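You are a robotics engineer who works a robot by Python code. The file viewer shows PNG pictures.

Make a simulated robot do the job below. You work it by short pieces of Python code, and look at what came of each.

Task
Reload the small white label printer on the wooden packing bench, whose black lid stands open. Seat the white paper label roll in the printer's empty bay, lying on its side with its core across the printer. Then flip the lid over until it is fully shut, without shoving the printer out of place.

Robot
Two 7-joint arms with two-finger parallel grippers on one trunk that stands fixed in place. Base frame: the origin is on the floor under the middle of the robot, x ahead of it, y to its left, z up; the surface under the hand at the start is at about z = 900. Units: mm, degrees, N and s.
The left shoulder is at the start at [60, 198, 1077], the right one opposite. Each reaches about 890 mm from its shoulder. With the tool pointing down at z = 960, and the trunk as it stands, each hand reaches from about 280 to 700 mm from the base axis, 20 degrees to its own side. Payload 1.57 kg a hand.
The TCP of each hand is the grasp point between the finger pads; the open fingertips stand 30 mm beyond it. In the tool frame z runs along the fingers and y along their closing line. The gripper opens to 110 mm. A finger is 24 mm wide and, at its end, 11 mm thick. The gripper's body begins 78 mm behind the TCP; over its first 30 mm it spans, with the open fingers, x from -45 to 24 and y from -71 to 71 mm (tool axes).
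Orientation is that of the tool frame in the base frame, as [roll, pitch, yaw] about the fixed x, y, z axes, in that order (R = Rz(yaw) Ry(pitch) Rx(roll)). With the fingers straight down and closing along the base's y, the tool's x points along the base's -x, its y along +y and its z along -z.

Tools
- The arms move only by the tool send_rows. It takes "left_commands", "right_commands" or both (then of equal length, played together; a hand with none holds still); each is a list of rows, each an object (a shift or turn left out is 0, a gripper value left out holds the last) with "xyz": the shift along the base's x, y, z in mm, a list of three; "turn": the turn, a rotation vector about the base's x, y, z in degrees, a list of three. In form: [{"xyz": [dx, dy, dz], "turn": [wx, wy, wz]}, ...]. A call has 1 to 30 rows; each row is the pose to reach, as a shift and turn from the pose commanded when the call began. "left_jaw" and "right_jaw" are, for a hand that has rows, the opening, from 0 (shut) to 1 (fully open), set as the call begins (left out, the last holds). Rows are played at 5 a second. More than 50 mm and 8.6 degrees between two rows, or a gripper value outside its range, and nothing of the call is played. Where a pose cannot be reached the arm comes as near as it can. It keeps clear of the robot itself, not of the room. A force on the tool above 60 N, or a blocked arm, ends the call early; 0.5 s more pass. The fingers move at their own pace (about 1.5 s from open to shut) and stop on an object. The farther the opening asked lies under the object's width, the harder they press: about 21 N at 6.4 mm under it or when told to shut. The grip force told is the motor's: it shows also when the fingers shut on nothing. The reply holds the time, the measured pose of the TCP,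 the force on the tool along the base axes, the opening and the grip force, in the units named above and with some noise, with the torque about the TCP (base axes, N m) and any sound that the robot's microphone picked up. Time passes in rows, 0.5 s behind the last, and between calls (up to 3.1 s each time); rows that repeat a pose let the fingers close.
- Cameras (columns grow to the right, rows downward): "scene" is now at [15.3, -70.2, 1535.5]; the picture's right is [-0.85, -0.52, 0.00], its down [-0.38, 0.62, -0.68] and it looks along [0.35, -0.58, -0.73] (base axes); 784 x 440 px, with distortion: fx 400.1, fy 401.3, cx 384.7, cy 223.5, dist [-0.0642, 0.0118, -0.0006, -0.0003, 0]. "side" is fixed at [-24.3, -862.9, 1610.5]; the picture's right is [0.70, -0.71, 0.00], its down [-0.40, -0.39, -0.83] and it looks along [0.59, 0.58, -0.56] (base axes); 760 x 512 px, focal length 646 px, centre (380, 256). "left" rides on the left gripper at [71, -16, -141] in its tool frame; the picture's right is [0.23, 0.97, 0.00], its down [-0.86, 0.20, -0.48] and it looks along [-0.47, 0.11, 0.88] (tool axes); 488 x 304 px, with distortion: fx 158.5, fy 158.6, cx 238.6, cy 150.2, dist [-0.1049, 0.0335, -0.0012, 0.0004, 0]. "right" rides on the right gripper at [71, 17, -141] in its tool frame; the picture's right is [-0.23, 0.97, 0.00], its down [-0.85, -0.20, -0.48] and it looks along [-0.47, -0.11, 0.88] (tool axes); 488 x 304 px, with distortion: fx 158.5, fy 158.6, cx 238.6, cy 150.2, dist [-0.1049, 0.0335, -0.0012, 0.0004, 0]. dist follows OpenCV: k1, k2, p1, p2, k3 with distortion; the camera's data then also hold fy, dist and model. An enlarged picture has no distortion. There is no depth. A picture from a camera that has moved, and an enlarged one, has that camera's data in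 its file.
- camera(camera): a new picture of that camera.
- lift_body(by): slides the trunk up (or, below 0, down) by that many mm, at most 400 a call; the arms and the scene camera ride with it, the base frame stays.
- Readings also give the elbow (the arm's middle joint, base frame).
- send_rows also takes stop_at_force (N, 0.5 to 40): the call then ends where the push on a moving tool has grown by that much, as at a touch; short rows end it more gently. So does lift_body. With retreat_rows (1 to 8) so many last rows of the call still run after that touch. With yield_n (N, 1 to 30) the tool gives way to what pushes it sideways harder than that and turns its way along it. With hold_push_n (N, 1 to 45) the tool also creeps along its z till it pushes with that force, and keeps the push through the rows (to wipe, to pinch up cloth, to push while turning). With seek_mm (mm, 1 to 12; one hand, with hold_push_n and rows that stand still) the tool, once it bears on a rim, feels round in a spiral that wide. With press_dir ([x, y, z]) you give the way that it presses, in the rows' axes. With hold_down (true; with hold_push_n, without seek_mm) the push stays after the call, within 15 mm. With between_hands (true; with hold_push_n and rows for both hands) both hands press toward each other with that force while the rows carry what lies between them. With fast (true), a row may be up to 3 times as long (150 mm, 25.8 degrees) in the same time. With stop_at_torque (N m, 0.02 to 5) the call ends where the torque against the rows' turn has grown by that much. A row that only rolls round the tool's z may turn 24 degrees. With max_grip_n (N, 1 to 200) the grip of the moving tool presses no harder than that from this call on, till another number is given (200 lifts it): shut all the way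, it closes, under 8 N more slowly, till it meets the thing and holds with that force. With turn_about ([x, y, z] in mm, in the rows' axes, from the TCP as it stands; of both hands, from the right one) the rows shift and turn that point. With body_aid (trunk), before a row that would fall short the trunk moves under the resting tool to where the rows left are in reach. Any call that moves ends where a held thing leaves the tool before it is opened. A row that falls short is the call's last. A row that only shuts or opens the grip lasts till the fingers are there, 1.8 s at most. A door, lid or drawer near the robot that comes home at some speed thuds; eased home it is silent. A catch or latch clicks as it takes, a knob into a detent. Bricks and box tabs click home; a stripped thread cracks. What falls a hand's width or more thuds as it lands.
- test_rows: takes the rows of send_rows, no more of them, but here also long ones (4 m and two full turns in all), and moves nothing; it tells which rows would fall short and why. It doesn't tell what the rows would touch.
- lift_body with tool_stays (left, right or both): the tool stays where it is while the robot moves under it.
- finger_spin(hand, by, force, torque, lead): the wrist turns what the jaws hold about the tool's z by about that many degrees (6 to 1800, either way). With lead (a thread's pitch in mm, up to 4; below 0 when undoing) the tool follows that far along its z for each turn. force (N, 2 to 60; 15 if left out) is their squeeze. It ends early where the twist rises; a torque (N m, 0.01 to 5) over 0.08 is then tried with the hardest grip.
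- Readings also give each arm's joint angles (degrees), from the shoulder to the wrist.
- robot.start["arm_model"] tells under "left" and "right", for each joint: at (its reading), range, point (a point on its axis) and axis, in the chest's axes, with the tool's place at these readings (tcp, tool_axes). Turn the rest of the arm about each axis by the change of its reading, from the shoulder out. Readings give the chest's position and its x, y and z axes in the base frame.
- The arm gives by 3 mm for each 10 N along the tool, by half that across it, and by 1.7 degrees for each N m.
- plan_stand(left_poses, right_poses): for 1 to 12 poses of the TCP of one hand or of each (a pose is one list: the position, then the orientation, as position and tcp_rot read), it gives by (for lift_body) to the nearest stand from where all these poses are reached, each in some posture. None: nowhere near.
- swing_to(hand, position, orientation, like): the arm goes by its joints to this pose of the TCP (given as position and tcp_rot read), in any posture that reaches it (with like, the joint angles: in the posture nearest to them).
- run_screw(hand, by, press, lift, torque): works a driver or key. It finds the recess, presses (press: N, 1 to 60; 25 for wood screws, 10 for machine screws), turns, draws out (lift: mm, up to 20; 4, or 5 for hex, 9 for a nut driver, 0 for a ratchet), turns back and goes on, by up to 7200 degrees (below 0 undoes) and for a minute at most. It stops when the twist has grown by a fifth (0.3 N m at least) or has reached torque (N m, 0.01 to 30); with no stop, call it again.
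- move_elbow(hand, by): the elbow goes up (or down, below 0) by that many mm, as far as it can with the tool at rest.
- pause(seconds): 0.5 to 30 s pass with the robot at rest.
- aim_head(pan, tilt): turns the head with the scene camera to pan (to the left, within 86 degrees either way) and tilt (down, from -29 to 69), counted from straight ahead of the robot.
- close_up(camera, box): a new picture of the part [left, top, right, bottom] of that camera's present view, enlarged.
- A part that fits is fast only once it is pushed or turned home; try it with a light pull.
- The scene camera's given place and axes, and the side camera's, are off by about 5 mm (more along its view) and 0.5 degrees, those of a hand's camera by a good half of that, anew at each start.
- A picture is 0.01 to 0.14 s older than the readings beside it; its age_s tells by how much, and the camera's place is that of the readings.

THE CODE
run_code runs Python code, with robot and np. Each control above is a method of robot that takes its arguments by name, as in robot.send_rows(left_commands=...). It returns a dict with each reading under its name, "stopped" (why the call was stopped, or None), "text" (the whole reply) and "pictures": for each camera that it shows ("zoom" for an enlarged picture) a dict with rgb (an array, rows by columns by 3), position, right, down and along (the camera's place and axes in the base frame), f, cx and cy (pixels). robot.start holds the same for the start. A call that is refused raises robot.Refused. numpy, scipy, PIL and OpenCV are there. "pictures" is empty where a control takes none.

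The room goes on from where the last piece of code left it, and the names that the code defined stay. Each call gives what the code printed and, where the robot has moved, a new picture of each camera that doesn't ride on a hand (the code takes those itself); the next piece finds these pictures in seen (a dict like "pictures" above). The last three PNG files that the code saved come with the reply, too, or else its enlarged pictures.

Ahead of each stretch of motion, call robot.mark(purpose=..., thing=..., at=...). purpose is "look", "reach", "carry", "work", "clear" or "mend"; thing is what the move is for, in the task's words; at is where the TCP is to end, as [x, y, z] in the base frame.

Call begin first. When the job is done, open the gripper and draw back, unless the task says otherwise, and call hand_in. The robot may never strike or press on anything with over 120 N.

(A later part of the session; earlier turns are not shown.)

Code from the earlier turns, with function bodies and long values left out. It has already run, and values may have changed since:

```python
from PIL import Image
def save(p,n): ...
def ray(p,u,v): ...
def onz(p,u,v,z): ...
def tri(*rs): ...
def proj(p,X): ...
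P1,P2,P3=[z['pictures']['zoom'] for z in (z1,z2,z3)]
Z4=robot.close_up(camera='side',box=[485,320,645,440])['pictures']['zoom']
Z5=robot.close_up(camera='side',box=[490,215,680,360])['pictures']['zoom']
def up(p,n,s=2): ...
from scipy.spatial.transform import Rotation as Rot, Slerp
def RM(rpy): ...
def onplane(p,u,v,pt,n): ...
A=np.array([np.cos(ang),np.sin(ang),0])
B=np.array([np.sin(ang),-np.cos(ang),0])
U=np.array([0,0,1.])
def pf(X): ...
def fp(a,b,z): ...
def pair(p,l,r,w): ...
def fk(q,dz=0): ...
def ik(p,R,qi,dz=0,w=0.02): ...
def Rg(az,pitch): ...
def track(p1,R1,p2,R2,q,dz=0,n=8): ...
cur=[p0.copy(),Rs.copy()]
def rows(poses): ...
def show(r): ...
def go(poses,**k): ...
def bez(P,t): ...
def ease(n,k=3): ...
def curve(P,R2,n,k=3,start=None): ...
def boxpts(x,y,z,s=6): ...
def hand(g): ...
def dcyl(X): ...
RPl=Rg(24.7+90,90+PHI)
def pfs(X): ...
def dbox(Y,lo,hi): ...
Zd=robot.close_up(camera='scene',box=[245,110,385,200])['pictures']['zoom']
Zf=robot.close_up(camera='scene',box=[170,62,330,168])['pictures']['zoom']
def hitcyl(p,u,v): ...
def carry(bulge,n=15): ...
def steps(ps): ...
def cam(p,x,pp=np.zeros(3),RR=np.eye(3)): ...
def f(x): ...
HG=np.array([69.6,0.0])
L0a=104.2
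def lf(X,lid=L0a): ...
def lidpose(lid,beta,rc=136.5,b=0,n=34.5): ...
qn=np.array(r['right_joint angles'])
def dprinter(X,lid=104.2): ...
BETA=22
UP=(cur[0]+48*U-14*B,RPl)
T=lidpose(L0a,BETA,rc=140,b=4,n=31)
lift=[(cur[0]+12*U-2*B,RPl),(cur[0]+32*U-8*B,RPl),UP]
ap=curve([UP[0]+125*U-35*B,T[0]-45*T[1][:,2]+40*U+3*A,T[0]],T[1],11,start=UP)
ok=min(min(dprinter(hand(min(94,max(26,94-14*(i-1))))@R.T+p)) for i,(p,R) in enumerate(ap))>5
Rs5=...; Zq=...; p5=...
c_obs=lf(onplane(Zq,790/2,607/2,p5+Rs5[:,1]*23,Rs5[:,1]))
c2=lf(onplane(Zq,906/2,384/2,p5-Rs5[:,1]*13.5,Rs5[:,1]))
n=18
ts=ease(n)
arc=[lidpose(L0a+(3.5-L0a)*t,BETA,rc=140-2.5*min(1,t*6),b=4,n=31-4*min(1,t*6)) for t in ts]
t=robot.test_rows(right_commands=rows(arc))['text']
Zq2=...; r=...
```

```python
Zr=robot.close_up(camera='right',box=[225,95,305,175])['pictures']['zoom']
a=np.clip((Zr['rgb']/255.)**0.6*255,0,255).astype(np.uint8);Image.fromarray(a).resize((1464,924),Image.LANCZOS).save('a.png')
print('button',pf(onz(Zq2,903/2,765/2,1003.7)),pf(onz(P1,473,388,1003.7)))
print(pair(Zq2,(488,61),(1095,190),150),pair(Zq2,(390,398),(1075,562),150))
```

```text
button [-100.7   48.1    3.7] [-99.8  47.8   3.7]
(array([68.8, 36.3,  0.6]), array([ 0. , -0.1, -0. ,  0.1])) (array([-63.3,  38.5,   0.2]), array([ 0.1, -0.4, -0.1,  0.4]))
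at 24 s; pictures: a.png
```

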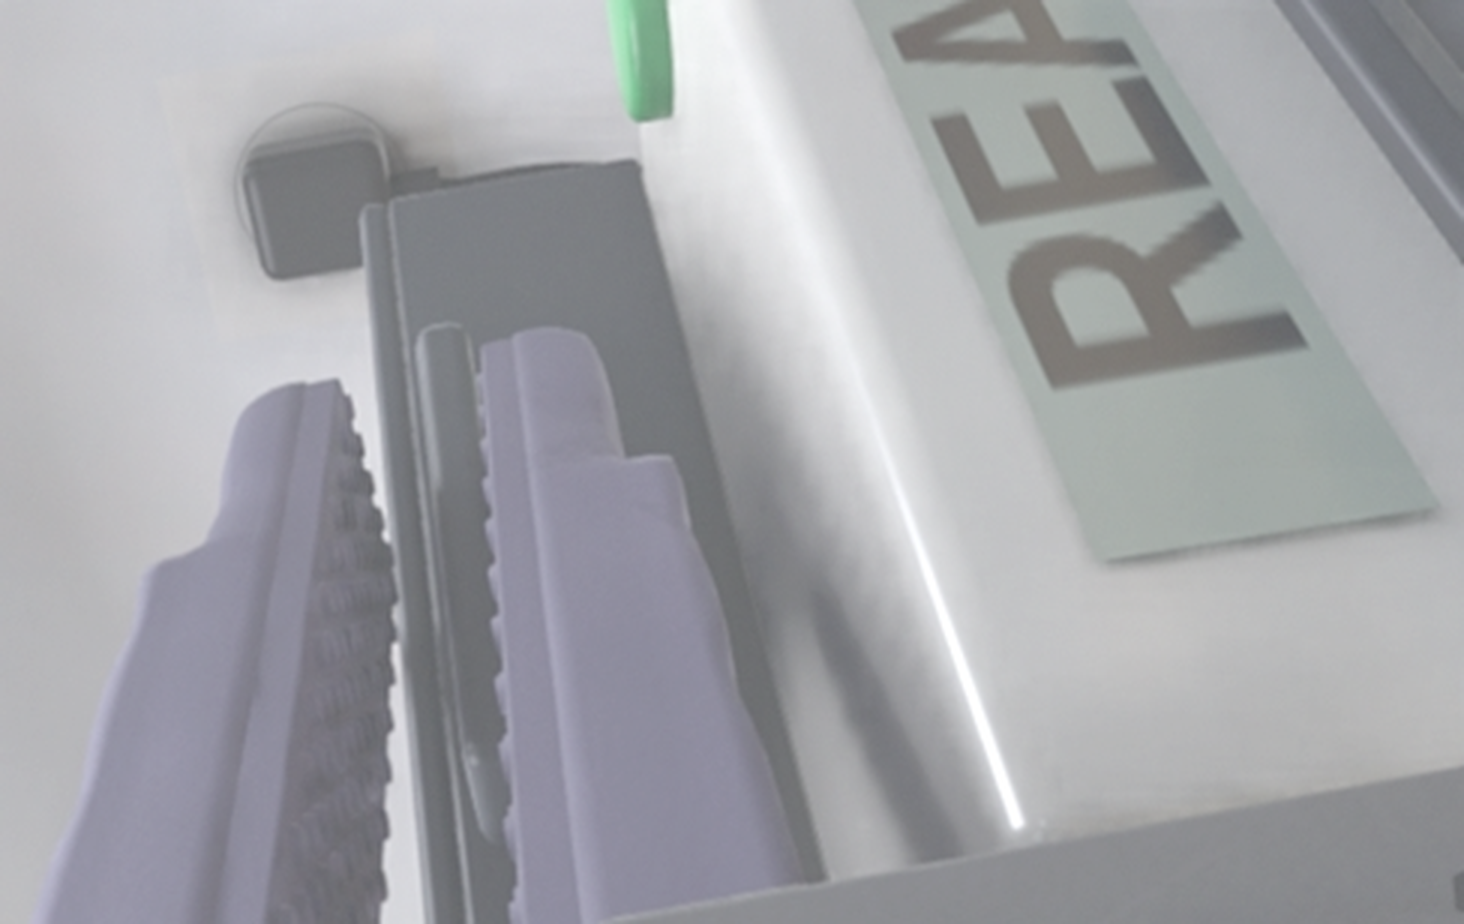

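```python
c0,Rc=cur[0].copy(),cur[1].copy()
axh=np.cross(U,Rc[:,2]);axh/=np.linalg.norm(axh)
def pit(d): return Rot.from_rotvec(axh*np.radians(d)).as_matrix()@Rc
w1=[(c0-6*A-3*B-2*U,Rc),(c0-20*A-12*B-1*U,Rc),(c0-32*A-26*B+12*U,pit(3)),(c0-38*A-38*B+32*U,pit(7))]
END=c0-45*A-95*B+115*U
w2=curve([END],pit(28),7,2,start=w1[-1])
print([dprinter(hand(20)@R.T+p,0) for p,R in w1],[dprinter(hand(min(110,20+15*(i+2)))@R.T+p,0) for i,(p,R) in enumerate(w2)])
t=robot.test_rows(right_commands=rows(w1+w2))['text'];print(t)
if t.startswith('every'):
    robot.mark(purpose='clear',thing='black lid of the printer',at=END.tolist())
    r=go(w1,right_jaw=20/110)
    r=go(w2,right_jaw=1)
    Zs=robot.close_up(camera='side',box=[460,300,680,490])['pictures']['zoom'];up(Zs,'a.png')
    R9=robot.camera(camera='right')['pictures']['right'];up(R9,'b.png',3)
```

```text
[[8.1, 8.7, 3.7], [9.1, 22.4, 7.9], [22.1, 34.9, 19.6], [42.4, 42.8, 29.5]] [[34.3, 44.4, 32.9], [39.5, 48.3, 43.4], [45.2, 52.3, 56.8], [52.5, 58.5, 71.8], [63.8, 69.1, 88.1], [82.4, 82.6, 105.4], [92.0, 90.2, 114.3]]
every row is in reach
{'stopped': None, 'time_s': 25.0, 'right_position': [442.1, -609.9, 1068.3], 'right_tcp_rot': [-98.5, -3.2, -132.8], 'right_ft_force': [0.1, 0.6, -0.1], 'right_torque': [0.0, 0.01, 0.02], 'right_finger_gap': 19.7, 'right_grip_force': 0.0, 'right_joint angles': [-43.0, 18.9, -97.0, 133.4, -11.0, -50.2, -80.9], 'right_elbow': [154.2, -261.0, 1365.7], "right joints allow a turn about the tool's z of": [270.0, -200.0], 'trunk travel left (down, up)': [-525.0, 65.0], 'chest position': [1.1, -0.4, 1076.7]}
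{'stopped': None, 'time_s': 27.3, 'right_position': [411.6, -560.7, 1152.1], 'right_tcp_rot': [-119.2, -2.9, -131.4], 'right_ft_force': [-0.3, -0.3, -0.2], 'right_torque': [-0.03, 0.0, -0.02], 'right_finger_gap': 110.1, 'right_grip_force': 0.0, 'right_joint angles': [-97.0, 32.1, -147.0, 127.4, -106.1, -9.7, 13.2], 'right_elbow': [60.9, -163.0, 1386.9], "right joints allow a turn about the tool's z of": [160.0, -190.0], 'trunk travel left (down, up)': [-525.0, 65.0], 'chest position': [0.9, -0.2, 1076.9]}
at 27 s; pictures: scene, side, a.png, b.png
```

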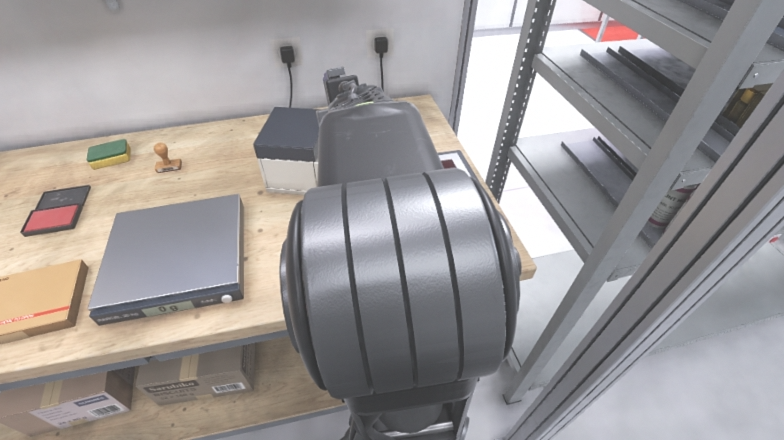

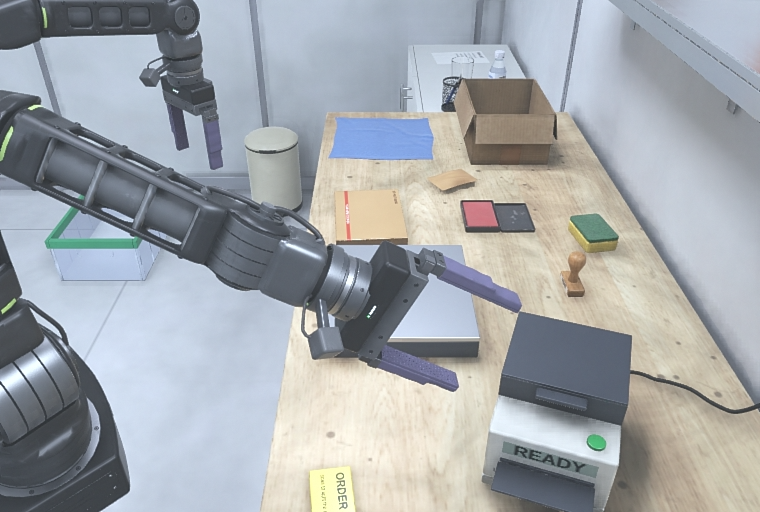

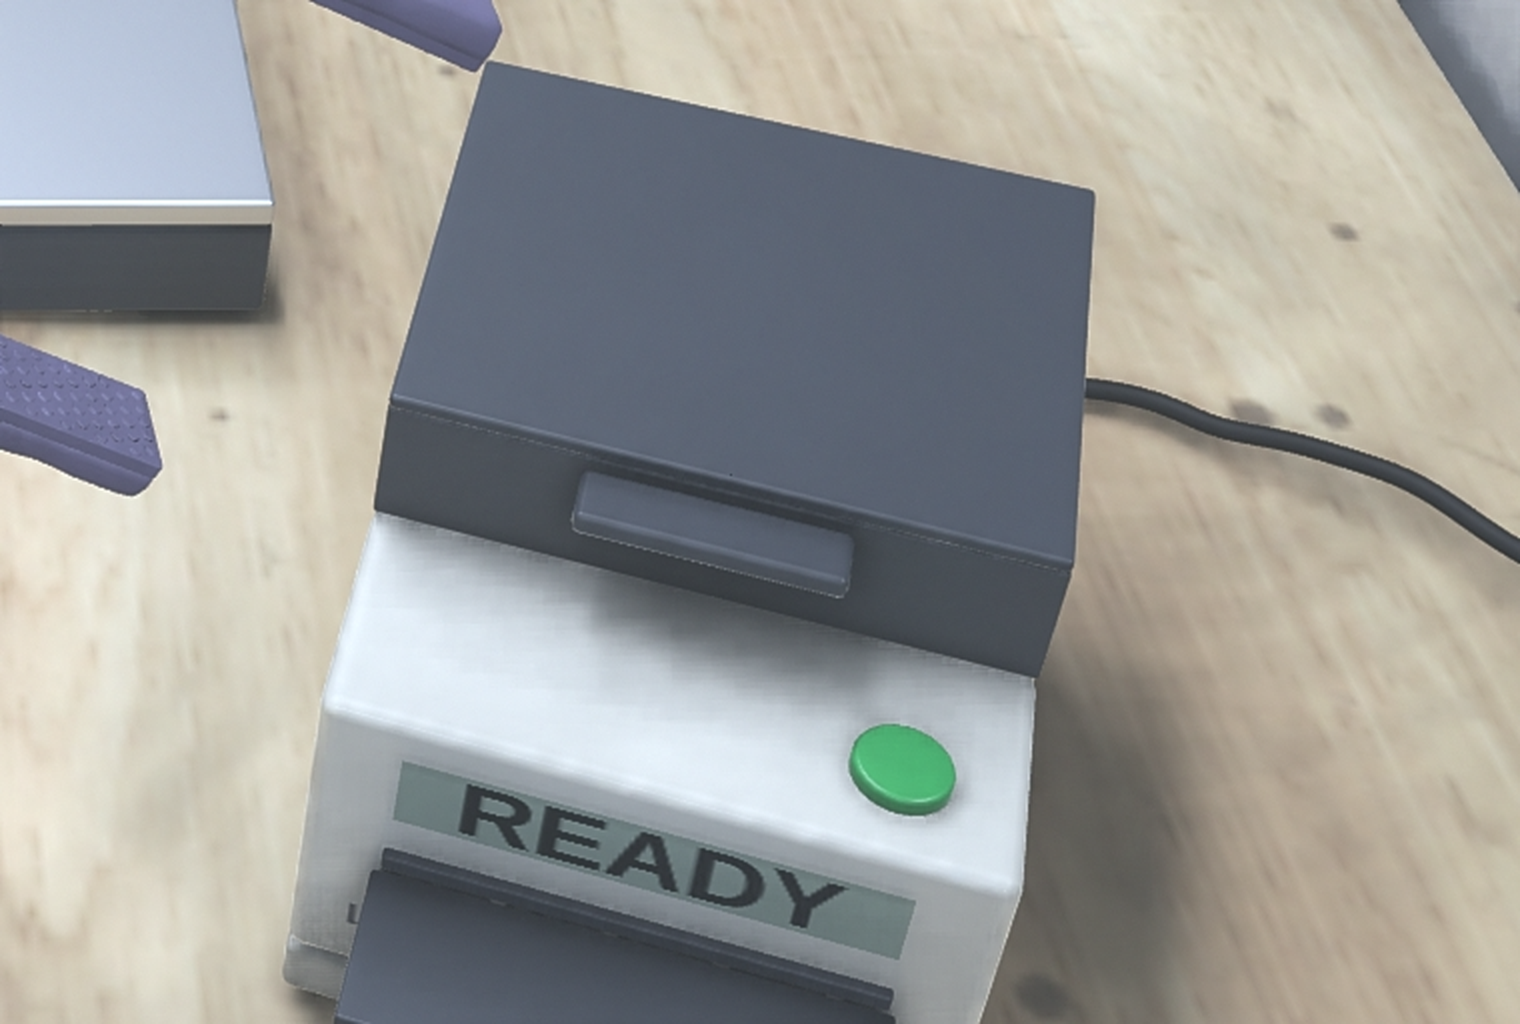

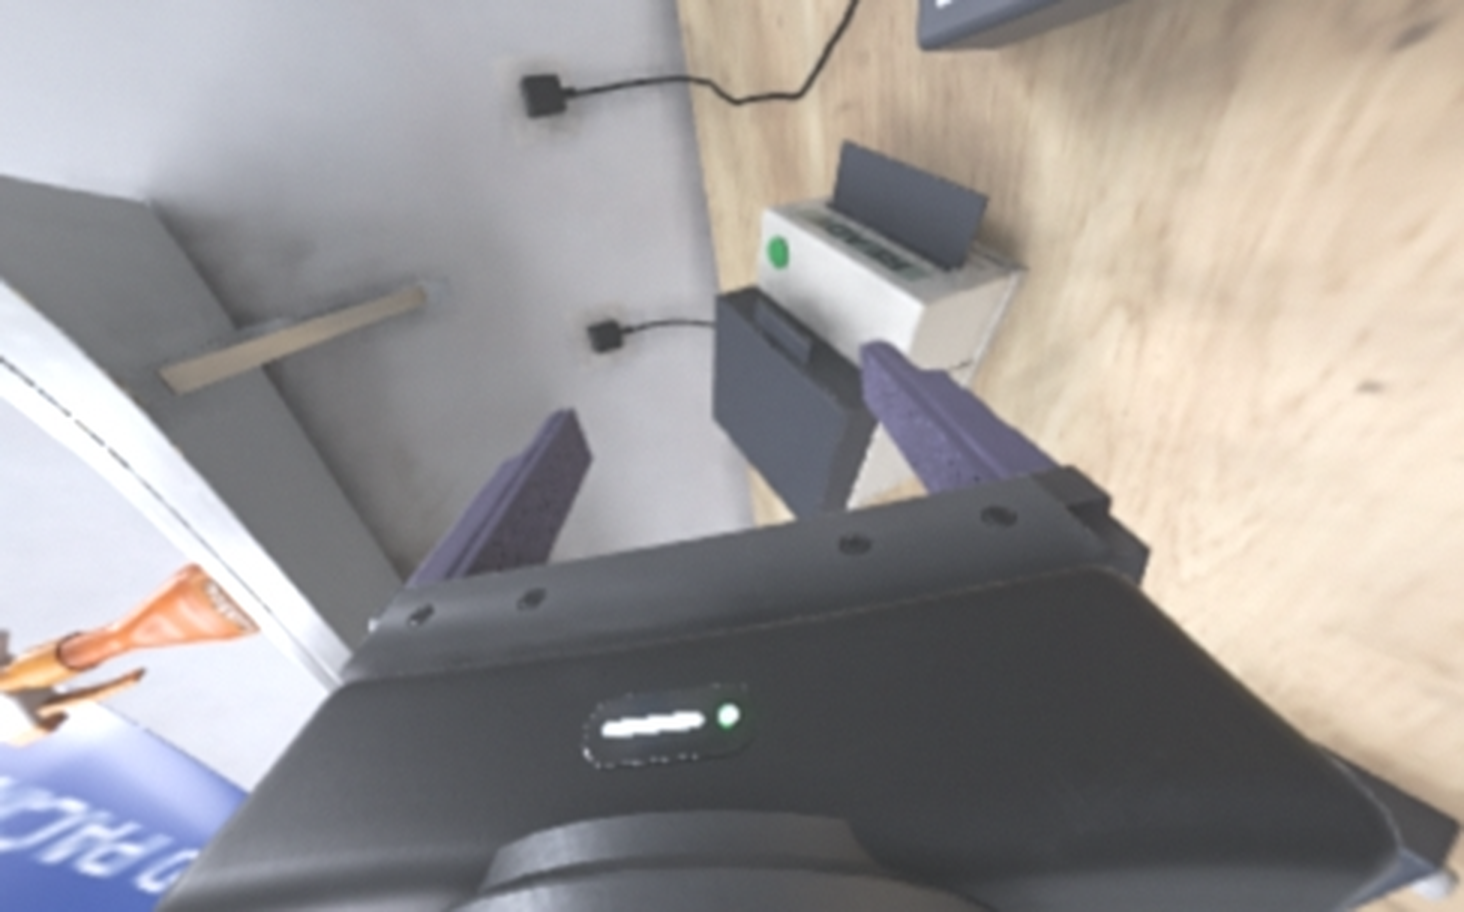

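Request:
hand_in()

```text
Handed in.
```

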